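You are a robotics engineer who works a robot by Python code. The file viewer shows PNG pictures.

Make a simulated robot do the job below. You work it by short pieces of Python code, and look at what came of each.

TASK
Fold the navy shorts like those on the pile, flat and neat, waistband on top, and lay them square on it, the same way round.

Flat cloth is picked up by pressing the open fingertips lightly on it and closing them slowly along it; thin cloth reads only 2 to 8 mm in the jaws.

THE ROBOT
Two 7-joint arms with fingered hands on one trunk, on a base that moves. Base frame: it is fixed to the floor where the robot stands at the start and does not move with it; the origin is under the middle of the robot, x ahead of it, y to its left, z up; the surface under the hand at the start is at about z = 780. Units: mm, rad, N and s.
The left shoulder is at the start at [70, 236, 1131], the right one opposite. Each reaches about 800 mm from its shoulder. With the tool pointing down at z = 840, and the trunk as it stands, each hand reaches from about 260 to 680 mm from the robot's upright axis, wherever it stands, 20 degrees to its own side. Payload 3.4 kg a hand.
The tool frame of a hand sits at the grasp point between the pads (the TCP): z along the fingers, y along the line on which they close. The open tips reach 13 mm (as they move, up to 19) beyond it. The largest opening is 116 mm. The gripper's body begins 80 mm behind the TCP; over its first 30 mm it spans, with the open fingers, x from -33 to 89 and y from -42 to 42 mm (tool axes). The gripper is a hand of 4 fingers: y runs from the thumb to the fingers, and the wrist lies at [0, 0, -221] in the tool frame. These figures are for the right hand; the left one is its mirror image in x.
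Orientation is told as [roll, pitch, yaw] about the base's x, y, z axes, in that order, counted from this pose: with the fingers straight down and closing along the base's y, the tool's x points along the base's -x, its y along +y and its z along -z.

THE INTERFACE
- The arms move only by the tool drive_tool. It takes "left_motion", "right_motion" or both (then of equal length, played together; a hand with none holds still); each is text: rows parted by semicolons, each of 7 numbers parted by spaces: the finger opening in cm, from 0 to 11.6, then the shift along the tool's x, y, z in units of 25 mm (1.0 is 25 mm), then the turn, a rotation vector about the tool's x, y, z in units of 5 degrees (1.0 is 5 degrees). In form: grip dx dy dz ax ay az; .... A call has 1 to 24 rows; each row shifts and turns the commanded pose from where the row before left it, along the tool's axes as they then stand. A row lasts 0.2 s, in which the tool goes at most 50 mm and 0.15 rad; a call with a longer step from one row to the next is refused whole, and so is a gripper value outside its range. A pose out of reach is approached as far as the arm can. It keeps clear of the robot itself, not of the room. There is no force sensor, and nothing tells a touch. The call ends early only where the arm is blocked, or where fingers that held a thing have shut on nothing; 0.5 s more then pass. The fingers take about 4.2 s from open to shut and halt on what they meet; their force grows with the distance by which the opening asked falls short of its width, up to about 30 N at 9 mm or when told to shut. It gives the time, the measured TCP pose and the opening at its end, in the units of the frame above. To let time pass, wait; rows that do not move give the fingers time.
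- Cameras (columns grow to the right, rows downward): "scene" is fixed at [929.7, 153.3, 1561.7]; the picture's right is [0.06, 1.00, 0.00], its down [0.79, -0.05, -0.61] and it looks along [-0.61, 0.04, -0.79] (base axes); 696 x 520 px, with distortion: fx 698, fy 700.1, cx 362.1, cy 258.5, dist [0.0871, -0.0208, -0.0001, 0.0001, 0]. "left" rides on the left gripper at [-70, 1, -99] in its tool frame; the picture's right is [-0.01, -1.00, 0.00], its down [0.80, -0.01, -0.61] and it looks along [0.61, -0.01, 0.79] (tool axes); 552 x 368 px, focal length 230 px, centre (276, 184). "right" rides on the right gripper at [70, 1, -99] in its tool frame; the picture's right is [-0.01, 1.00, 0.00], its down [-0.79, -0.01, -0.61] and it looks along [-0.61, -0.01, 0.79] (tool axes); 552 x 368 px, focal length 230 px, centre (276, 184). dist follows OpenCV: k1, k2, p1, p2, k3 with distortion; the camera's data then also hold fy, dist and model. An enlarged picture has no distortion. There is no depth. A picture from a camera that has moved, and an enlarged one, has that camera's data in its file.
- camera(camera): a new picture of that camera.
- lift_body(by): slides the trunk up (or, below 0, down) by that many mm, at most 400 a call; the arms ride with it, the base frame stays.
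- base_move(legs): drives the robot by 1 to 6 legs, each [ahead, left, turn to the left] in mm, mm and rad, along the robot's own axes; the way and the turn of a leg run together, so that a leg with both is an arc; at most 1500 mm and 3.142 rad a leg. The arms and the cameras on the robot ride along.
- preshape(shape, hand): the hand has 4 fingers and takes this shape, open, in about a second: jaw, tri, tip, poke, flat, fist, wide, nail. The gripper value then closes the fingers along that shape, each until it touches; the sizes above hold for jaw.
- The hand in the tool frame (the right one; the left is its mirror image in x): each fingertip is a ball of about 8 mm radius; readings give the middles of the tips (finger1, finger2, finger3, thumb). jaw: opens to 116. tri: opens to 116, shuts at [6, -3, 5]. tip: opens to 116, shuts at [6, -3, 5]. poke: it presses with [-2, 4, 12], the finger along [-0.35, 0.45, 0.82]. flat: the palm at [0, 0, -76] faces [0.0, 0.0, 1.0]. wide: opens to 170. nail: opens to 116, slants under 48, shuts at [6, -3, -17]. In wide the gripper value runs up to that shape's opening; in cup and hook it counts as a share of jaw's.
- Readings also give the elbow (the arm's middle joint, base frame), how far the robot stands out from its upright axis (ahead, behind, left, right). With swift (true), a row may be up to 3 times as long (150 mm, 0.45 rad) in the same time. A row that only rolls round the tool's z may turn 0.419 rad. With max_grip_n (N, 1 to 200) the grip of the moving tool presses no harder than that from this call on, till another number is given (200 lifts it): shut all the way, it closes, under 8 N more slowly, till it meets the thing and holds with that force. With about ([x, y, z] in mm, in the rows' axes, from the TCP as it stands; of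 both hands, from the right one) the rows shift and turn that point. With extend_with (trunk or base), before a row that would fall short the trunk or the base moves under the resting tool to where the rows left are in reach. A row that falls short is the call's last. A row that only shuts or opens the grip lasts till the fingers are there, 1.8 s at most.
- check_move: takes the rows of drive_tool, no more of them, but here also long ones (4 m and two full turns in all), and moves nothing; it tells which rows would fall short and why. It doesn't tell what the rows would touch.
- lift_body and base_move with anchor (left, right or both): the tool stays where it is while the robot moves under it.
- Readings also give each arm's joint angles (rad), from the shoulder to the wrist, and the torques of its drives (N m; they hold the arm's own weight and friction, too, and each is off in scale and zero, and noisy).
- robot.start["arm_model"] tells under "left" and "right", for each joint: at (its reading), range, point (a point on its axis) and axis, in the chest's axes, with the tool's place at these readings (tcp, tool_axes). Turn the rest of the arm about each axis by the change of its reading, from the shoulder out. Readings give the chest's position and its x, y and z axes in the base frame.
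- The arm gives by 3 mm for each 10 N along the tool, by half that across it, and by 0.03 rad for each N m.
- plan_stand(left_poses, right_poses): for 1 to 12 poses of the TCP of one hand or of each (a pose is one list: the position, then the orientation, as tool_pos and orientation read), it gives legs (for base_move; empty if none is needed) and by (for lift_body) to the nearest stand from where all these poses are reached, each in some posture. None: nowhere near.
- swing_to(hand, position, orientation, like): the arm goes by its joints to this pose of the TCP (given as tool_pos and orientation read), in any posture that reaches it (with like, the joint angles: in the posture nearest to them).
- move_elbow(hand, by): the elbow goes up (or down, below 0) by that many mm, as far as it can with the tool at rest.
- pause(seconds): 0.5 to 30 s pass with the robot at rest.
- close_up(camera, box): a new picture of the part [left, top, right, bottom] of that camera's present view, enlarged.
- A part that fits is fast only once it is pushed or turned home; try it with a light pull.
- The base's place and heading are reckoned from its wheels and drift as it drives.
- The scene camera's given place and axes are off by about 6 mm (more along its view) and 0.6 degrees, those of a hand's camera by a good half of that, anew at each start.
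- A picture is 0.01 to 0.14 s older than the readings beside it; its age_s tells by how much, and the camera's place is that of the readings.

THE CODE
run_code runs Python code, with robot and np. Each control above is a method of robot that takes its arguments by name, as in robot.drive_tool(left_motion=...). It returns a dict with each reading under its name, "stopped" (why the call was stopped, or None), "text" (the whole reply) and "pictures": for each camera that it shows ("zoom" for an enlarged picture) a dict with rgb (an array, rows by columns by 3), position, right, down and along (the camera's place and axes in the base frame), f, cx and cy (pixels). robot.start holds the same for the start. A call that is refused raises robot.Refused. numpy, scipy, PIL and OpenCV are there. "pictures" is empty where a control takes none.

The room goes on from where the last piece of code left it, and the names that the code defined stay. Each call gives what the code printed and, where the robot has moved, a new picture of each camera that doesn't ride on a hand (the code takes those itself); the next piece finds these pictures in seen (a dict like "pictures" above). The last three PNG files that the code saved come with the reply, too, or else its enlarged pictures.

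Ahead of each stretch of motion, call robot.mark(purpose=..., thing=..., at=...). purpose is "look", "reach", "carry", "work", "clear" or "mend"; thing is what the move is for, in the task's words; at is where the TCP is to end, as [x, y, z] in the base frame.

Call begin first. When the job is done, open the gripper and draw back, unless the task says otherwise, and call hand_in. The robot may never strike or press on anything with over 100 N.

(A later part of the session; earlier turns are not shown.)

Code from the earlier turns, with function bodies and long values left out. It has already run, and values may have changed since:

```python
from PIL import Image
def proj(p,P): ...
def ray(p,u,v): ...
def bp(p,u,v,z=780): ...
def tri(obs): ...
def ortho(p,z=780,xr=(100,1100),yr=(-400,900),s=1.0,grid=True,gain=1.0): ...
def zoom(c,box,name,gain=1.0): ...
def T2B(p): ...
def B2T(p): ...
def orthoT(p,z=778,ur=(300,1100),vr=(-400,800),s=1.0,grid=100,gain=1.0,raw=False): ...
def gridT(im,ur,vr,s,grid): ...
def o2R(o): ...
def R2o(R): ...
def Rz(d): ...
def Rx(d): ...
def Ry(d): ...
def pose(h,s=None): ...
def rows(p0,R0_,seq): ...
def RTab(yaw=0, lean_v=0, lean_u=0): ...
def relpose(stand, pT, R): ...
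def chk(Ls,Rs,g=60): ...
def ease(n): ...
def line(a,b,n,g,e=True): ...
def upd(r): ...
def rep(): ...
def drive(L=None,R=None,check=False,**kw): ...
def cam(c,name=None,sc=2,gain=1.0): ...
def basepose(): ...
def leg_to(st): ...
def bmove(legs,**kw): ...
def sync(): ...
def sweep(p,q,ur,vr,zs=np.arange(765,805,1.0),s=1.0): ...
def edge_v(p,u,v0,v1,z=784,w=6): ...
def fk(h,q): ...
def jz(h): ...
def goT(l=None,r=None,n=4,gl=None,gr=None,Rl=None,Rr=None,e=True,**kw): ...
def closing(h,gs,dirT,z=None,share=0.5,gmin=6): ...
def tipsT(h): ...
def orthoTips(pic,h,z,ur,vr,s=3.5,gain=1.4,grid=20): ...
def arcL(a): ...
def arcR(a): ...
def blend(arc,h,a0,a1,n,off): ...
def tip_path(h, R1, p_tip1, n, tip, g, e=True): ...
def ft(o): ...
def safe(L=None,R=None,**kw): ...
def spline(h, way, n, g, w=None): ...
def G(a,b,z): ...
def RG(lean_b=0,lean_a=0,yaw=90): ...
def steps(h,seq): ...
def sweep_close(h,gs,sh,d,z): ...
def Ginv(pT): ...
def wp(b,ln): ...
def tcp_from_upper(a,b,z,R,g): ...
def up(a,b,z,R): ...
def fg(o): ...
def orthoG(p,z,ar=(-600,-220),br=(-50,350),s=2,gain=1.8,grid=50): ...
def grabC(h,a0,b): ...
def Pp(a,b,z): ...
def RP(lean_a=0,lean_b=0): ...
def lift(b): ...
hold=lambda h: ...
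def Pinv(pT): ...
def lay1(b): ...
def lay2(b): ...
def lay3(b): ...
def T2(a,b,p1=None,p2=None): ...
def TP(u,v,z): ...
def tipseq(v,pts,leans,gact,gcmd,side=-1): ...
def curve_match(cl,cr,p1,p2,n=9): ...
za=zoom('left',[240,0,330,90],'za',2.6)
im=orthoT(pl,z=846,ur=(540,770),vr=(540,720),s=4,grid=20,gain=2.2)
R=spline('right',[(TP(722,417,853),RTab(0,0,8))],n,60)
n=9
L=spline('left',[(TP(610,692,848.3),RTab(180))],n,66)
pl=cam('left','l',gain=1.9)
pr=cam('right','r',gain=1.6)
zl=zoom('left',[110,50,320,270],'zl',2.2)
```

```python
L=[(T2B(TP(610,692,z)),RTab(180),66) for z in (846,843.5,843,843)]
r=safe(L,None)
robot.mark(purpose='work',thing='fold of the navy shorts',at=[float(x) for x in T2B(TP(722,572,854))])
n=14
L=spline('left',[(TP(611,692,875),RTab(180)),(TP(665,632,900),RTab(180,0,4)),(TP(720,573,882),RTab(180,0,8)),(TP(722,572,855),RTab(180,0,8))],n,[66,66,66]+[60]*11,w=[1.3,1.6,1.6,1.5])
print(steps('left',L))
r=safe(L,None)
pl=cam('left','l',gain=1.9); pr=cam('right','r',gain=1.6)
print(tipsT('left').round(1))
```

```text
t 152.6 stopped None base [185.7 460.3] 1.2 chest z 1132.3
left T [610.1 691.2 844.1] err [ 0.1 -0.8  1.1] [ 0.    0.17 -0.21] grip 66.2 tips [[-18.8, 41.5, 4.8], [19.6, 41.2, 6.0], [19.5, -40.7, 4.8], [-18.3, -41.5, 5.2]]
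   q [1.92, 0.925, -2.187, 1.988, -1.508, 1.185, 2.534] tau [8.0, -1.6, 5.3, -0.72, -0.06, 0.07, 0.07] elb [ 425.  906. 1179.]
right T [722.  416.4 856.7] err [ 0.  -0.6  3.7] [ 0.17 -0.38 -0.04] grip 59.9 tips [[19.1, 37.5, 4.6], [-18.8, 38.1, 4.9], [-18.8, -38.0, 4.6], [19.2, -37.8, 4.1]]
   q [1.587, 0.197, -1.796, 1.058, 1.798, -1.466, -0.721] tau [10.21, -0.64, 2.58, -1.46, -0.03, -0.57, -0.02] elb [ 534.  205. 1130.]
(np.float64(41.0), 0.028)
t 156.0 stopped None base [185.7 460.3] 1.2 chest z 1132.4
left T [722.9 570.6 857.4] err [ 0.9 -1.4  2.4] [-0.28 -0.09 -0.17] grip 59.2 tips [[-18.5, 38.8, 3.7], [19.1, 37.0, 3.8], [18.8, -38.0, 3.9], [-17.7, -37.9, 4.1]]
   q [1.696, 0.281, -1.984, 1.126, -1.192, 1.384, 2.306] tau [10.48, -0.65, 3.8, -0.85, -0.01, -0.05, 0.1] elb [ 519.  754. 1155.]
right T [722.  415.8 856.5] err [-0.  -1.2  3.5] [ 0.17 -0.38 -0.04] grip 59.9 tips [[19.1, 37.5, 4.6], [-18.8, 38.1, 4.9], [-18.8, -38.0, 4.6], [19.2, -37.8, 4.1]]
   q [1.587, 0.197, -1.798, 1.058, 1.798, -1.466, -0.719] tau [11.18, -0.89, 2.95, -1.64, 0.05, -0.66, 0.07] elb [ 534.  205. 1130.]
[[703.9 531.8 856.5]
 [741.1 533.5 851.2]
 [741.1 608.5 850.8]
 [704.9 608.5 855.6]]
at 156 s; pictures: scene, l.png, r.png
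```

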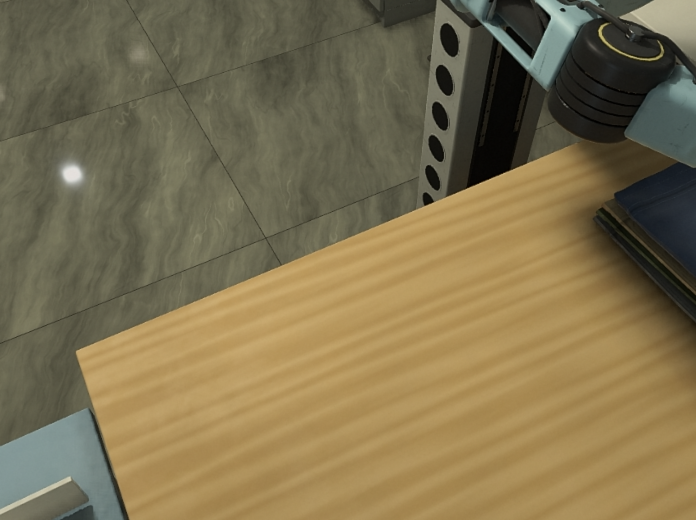

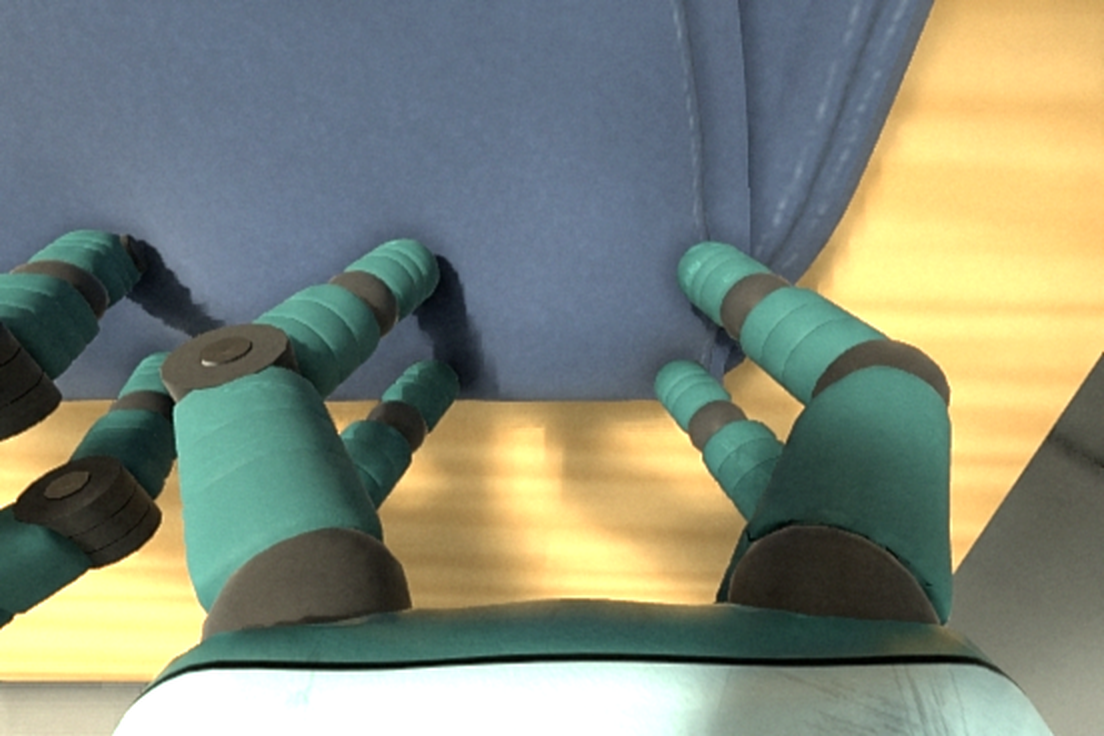

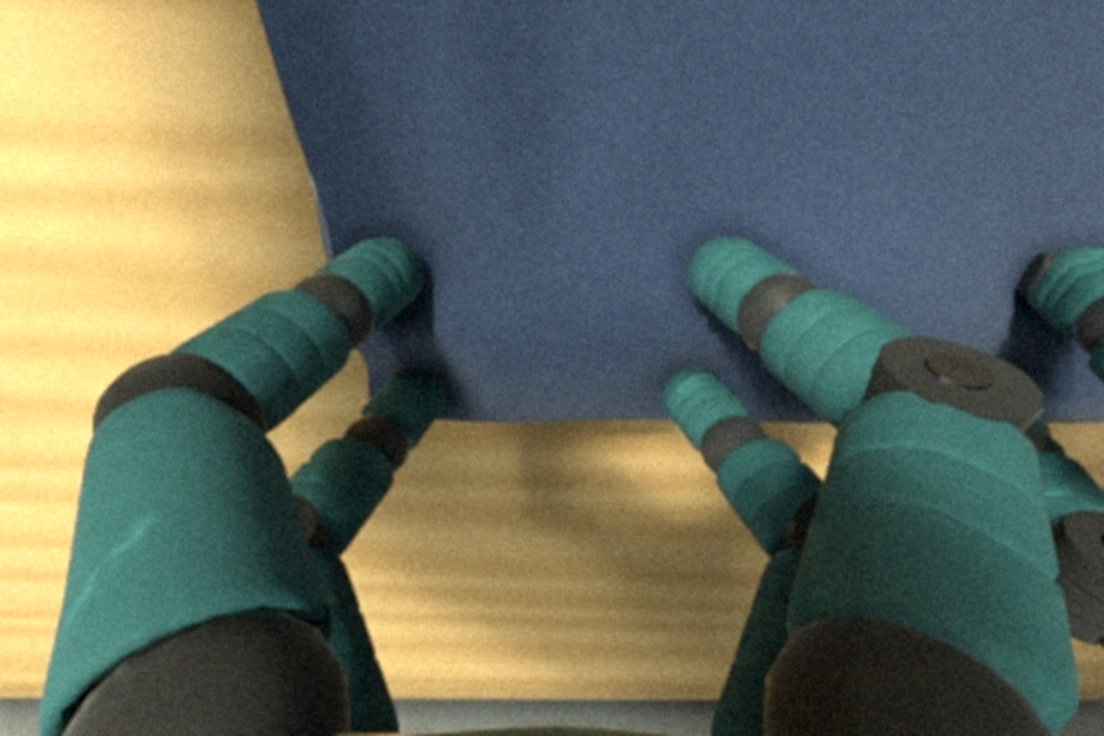

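```python
L=[(T2B(TP(722,572,z)),RTab(180,0,8),60) for z in (853.5,853,853,853,853)]
r=safe(L,None)
robot.mark(purpose='clear',thing='navy shorts',at=[float(x) for x in T2B(TP(600,490,1020))])
n=13
gs=[60,60,60]+list(np.linspace(66,112,10))
L=spline('left',[(TP(720,572,890),RTab(180,0,8)),(TP(680,590,965),RTab(180,0,4)),(TP(600,615,1020),RTab(180))],n,gs)
R=spline('right',[(TP(720,417,890),RTab(0,0,8)),(TP(680,395,965),RTab(0,0,4)),(TP(600,365,1020),RTab(0))],n,gs)
print(steps('left',L),steps('right',R))
r=safe(L,R)
pl=cam('left','l',gain=1.6); pr=cam('right','r',gain=1.5)
zs=zoom('scene',[590,140,696,330],'zs',2.0)
```

```text
t 157.2 stopped None base [185.7 460.3] 1.2 chest z 1132.4
left T [723.5 570.1 856.9] err [ 1.5 -1.9  3.9] [-0.51 -0.32 -0.14] grip 59.6 tips [[-18.5, 38.8, 3.7], [19.4, 38.4, 5.5], [18.8, -37.6, 4.9], [-17.7, -37.9, 4.1]]
   q [1.695, 0.281, -1.983, 1.124, -1.192, 1.381, 2.306] tau [8.51, -0.68, 3.09, -0.31, 0.18, 0.07, 0.0] elb [ 519.  754. 1155.]
right T [721.7 415.7 856.4] err [-0.3 -1.3  3.4] [ 0.17 -0.38 -0.04] grip 59.9 tips [[19.1, 37.5, 4.6], [-18.8, 38.1, 4.9], [-18.8, -38.0, 4.6], [19.2, -37.8, 4.1]]
   q [1.587, 0.195, -1.798, 1.058, 1.798, -1.466, -0.719] tau [10.93, -0.48, 3.24, -1.47, 0.18, -0.58, 0.04] elb [ 534.  206. 1130.]
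(np.float64(26.8), 0.021) (np.float64(27.1), 0.021)
t 160.2 stopped None base [185.7 460.3] 1.2 chest z 1132.3
left T [ 600.3  613.9 1020.3] err [ 0.3 -1.1  0.3] [0.17 0.   0.19] grip 110.6 tips [[-18.5, 64.4, 4.7], [19.2, 63.9, 5.1], [19.0, -64.1, 3.9], [-18.0, -63.6, 4.5]]
   q [2.175, 0.754, -1.902, 1.943, -1.138, 1.515, 2.658] tau [8.86, -2.14, 6.31, -2.81, 0.07, -0.02, 0.07] elb [ 432.  869. 1248.]
right T [ 599.5  362.7 1020.4] err [-0.5 -2.3  0.4] [-0.17 -0.11 -0.02] grip 112.8 tips [[18.5, 64.4, 4.8], [-18.9, 63.7, 4.4], [-19.1, -64.0, 4.8], [17.2, -63.8, 5.4]]
   q [1.981, 0.667, -1.676, 1.915, 1.92, -1.607, -0.316] tau [10.67, -1.24, 6.09, -3.28, -0.07, -0.11, 0.06] elb [ 476.   84. 1222.]
zs (517, 696, 3) {'position': array([ 929.7,  153.3, 1561.7]), 'right': array([0.0581, 0.9983, 0.    ]), 'down': array([ 0.793 , -0.0461, -0.6075]), 'along': array([-0.6065,  0.0353, -0.7943]), 'f': 1926.5, 'cx': -285.4, 'cy': 322.2, 'age_s': 0.022}
at 160 s; pictures: scene, l.png, r.png, zs.png
```

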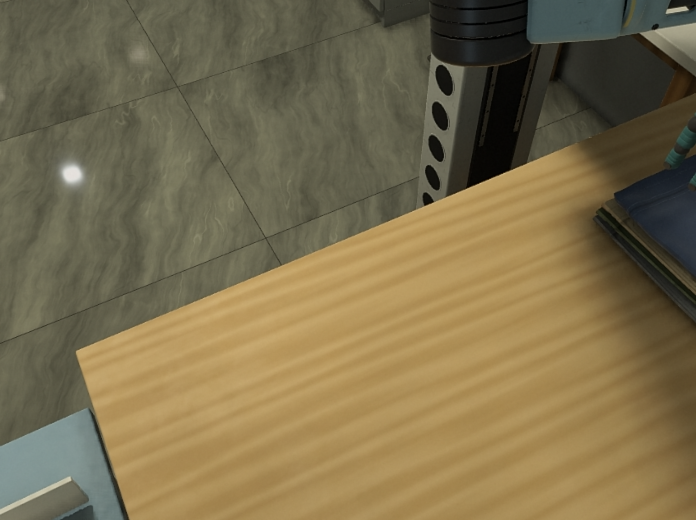

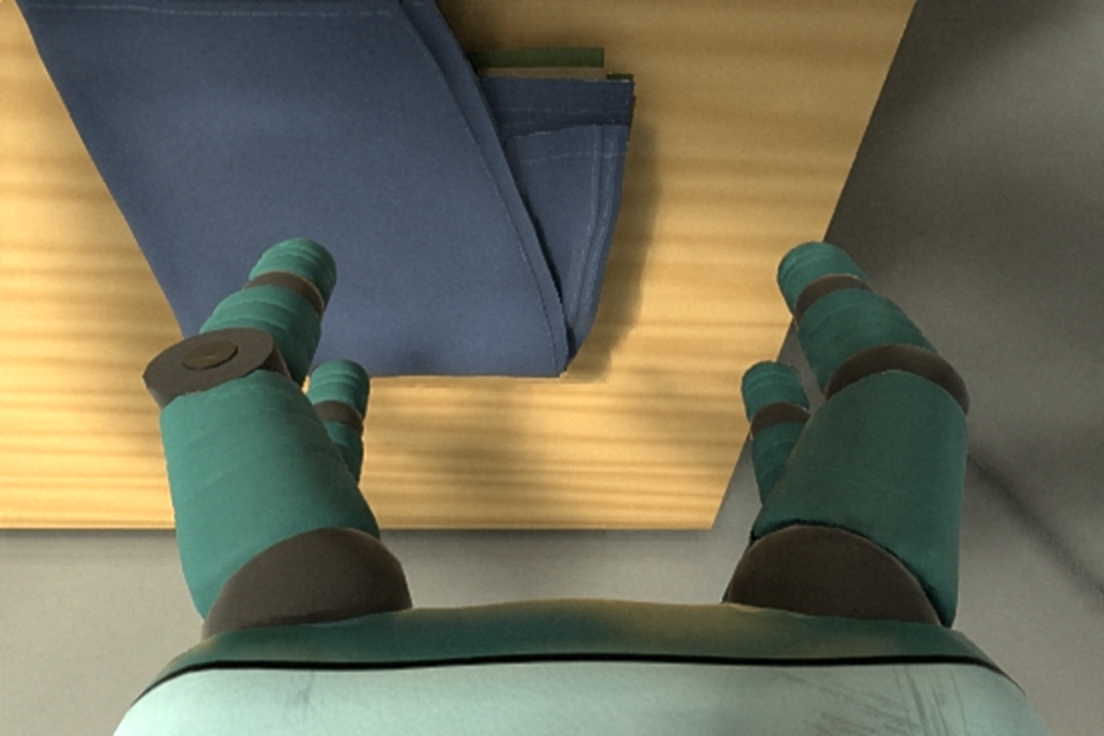

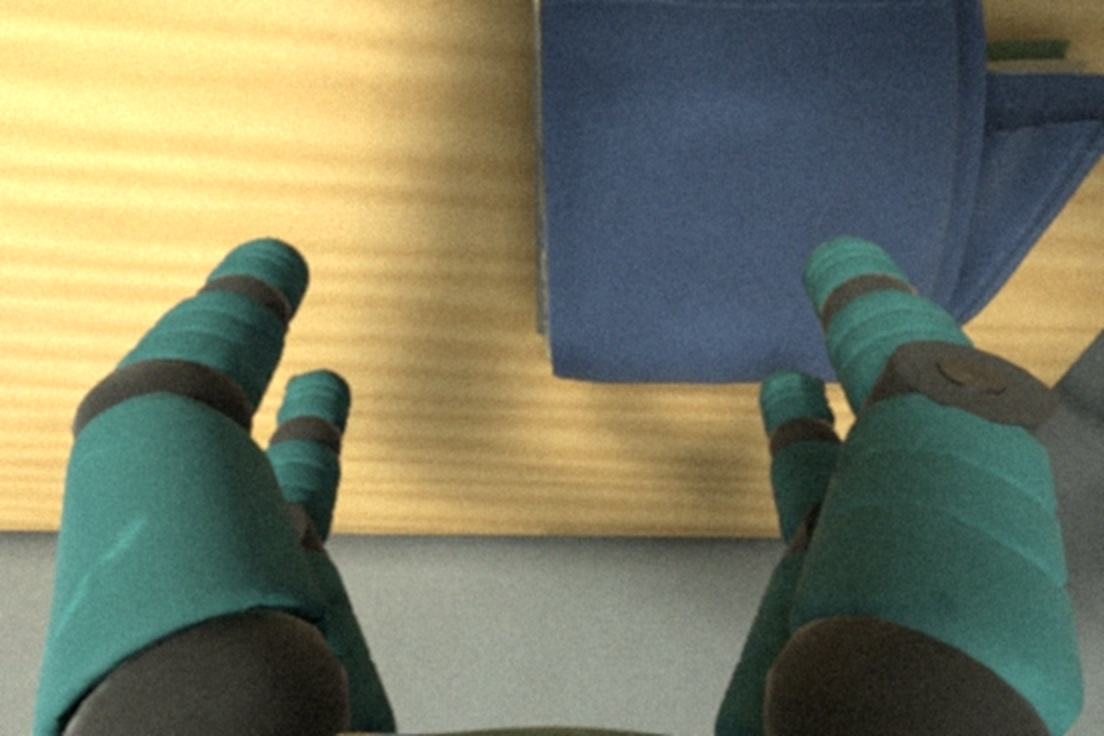

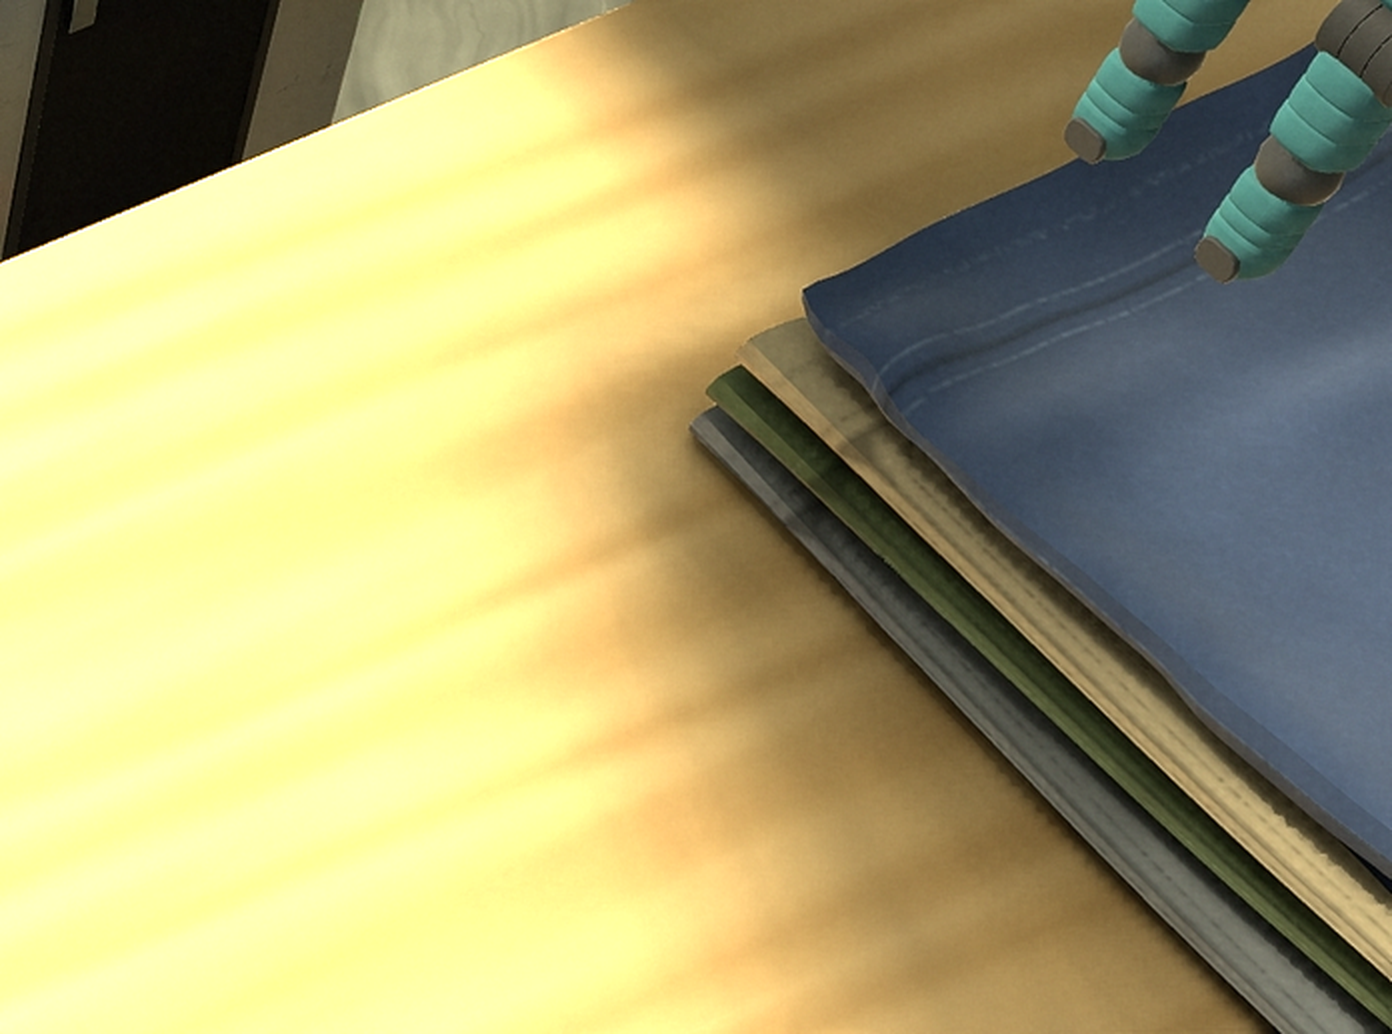

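```python
PL3,PR3=pl,pr
print('right edge'); curve_match([(30,22),(65,100),(105,180),(150,262),(183,335)],[(541,0),(542,100),(545,200),(549,300),(553,372)],pl,pr,6)
print('left edge'); curve_match([(410,20),(440,75),(475,140),(510,210),(535,270),(548,310)],[(962,0),(964,60),(964,140),(958,210),(945,270),(930,310)],pl,pr,6)
print('hem corner upper',T2((597,125),(1098,122)))
print('green corner',T2((604,47),(1069,41)))
for z in (845,852): print(z,'far corners',B2T(bp(pl,560/2,376/2,z)).round(0),B2T(bp(pr,555/2,375/2,z)).round(0))
a=orthoT(pl,z=838,ur=(480,800),vr=(320,700),s=1.6,grid=50,gain=1.8)
b=orthoT(pr,z=842,ur=(480,800),vr=(320,700),s=1.6,grid=50,gain=1.6)
im=Image.new('RGB',(a.width*2,a.height)); im.paste(a,(0,0)); im.paste(b,(a.width,0)); im.save('o.png')
zl=zoom('left',[170,0,370,200],'zl',2.2)
zr=zoom('right',[230,60,430,210],'zr',1.9)
```

```text
right edge
[535. 358. 836.] 0.0
[561. 358. 839.] 0.4
[591. 358. 842.] 0.1
[624. 359. 843.] 0.1
[663. 360. 845.] 0.0
[708. 361. 852.] 0.2
left edge
[532. 550. 856.] 0.0
[553. 561. 857.] 0.0
[578. 574. 858.] 0.0
[607. 587. 858.] 0.0
[642. 601. 856.] 0.0
[686. 614. 851.] 0.0
hem corner upper (array([574.2, 638.2, 859.2]), [array([-0.1,  1. ]), array([ 0.5, -1. ])])
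green corner (array([543.1, 643.6, 812.9]), [array([-0. ,  0.5]), array([ 0.2, -0.5])])
845 far corners [747. 623. 845.] [746. 364. 845.]
852 far corners [742. 623. 852.] [741. 364. 852.]
zl (368, 552, 3) {'position': array([ 220.9,  780.1, 1119.8]), 'right': array([-0.4331,  0.9013,  0.0043]), 'down': array([0.7174, 0.3418, 0.607 ]), 'along': array([ 0.5457,  0.266 , -0.7947]), 'f': 422.8, 'cx': 287.0, 'cy': 338.6, 'age_s': 0.052}
zr (368, 552, 3) {'position': array([ 326.2,  553.9, 1118.9]), 'right': array([-0.4132,  0.9106, -0.0018]), 'down': array([0.7222, 0.329 , 0.6084]), 'along': array([ 0.5546,  0.25  , -0.7936]), 'f': 563.7, 'cx': 143.5, 'cy': 304.2, 'age_s': 0.026}
at 160 s; pictures: o.png, zl.png, zr.png
```

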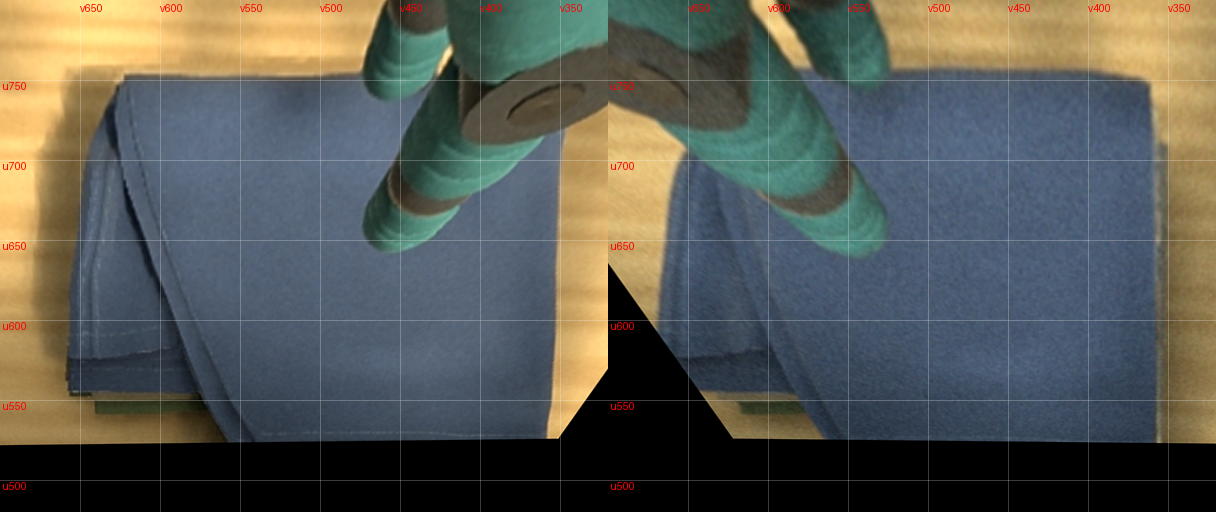

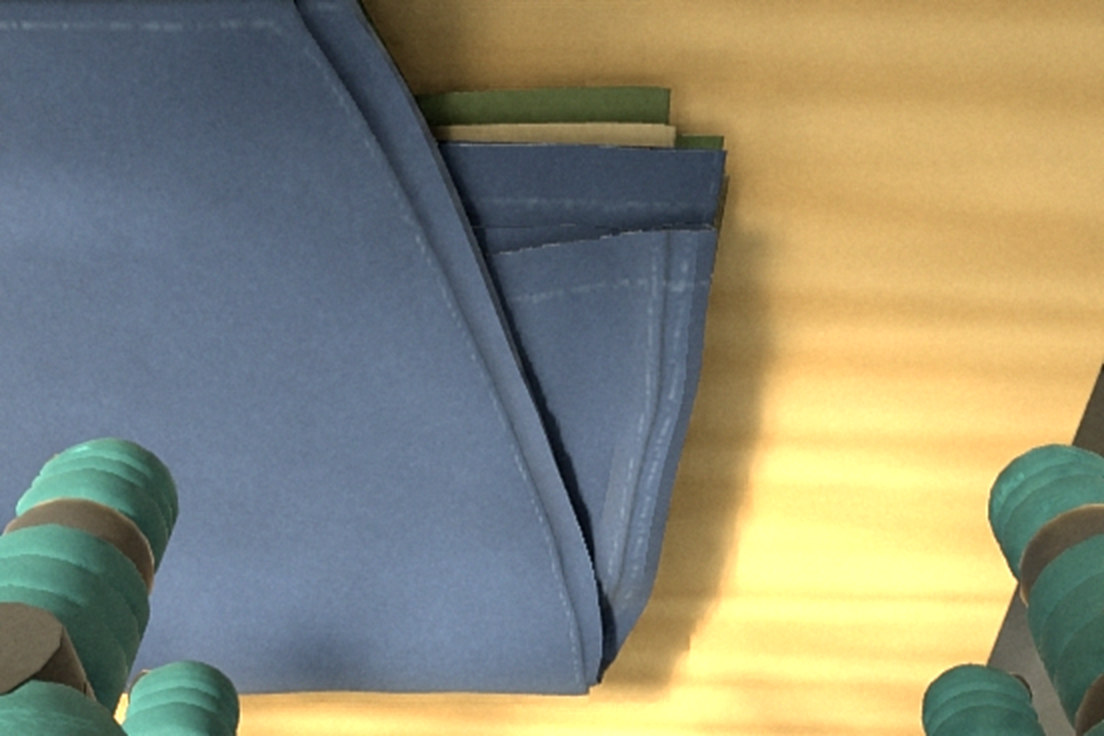

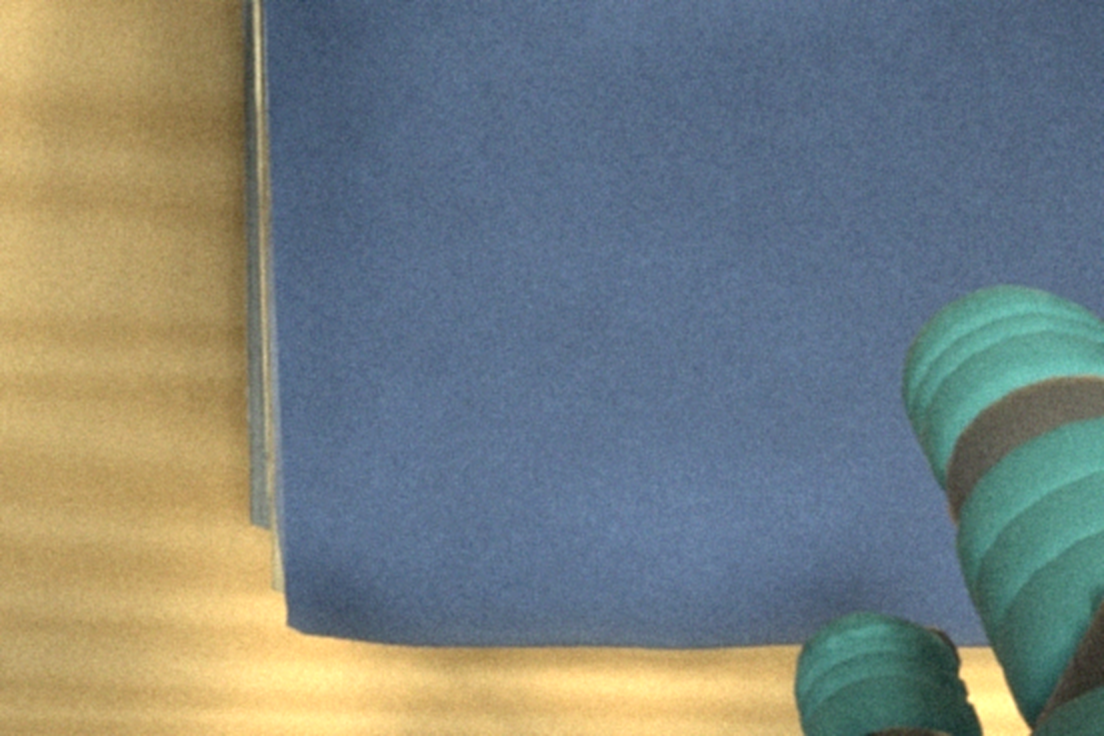

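Request:
hand_in()

```text
Handed in.
```

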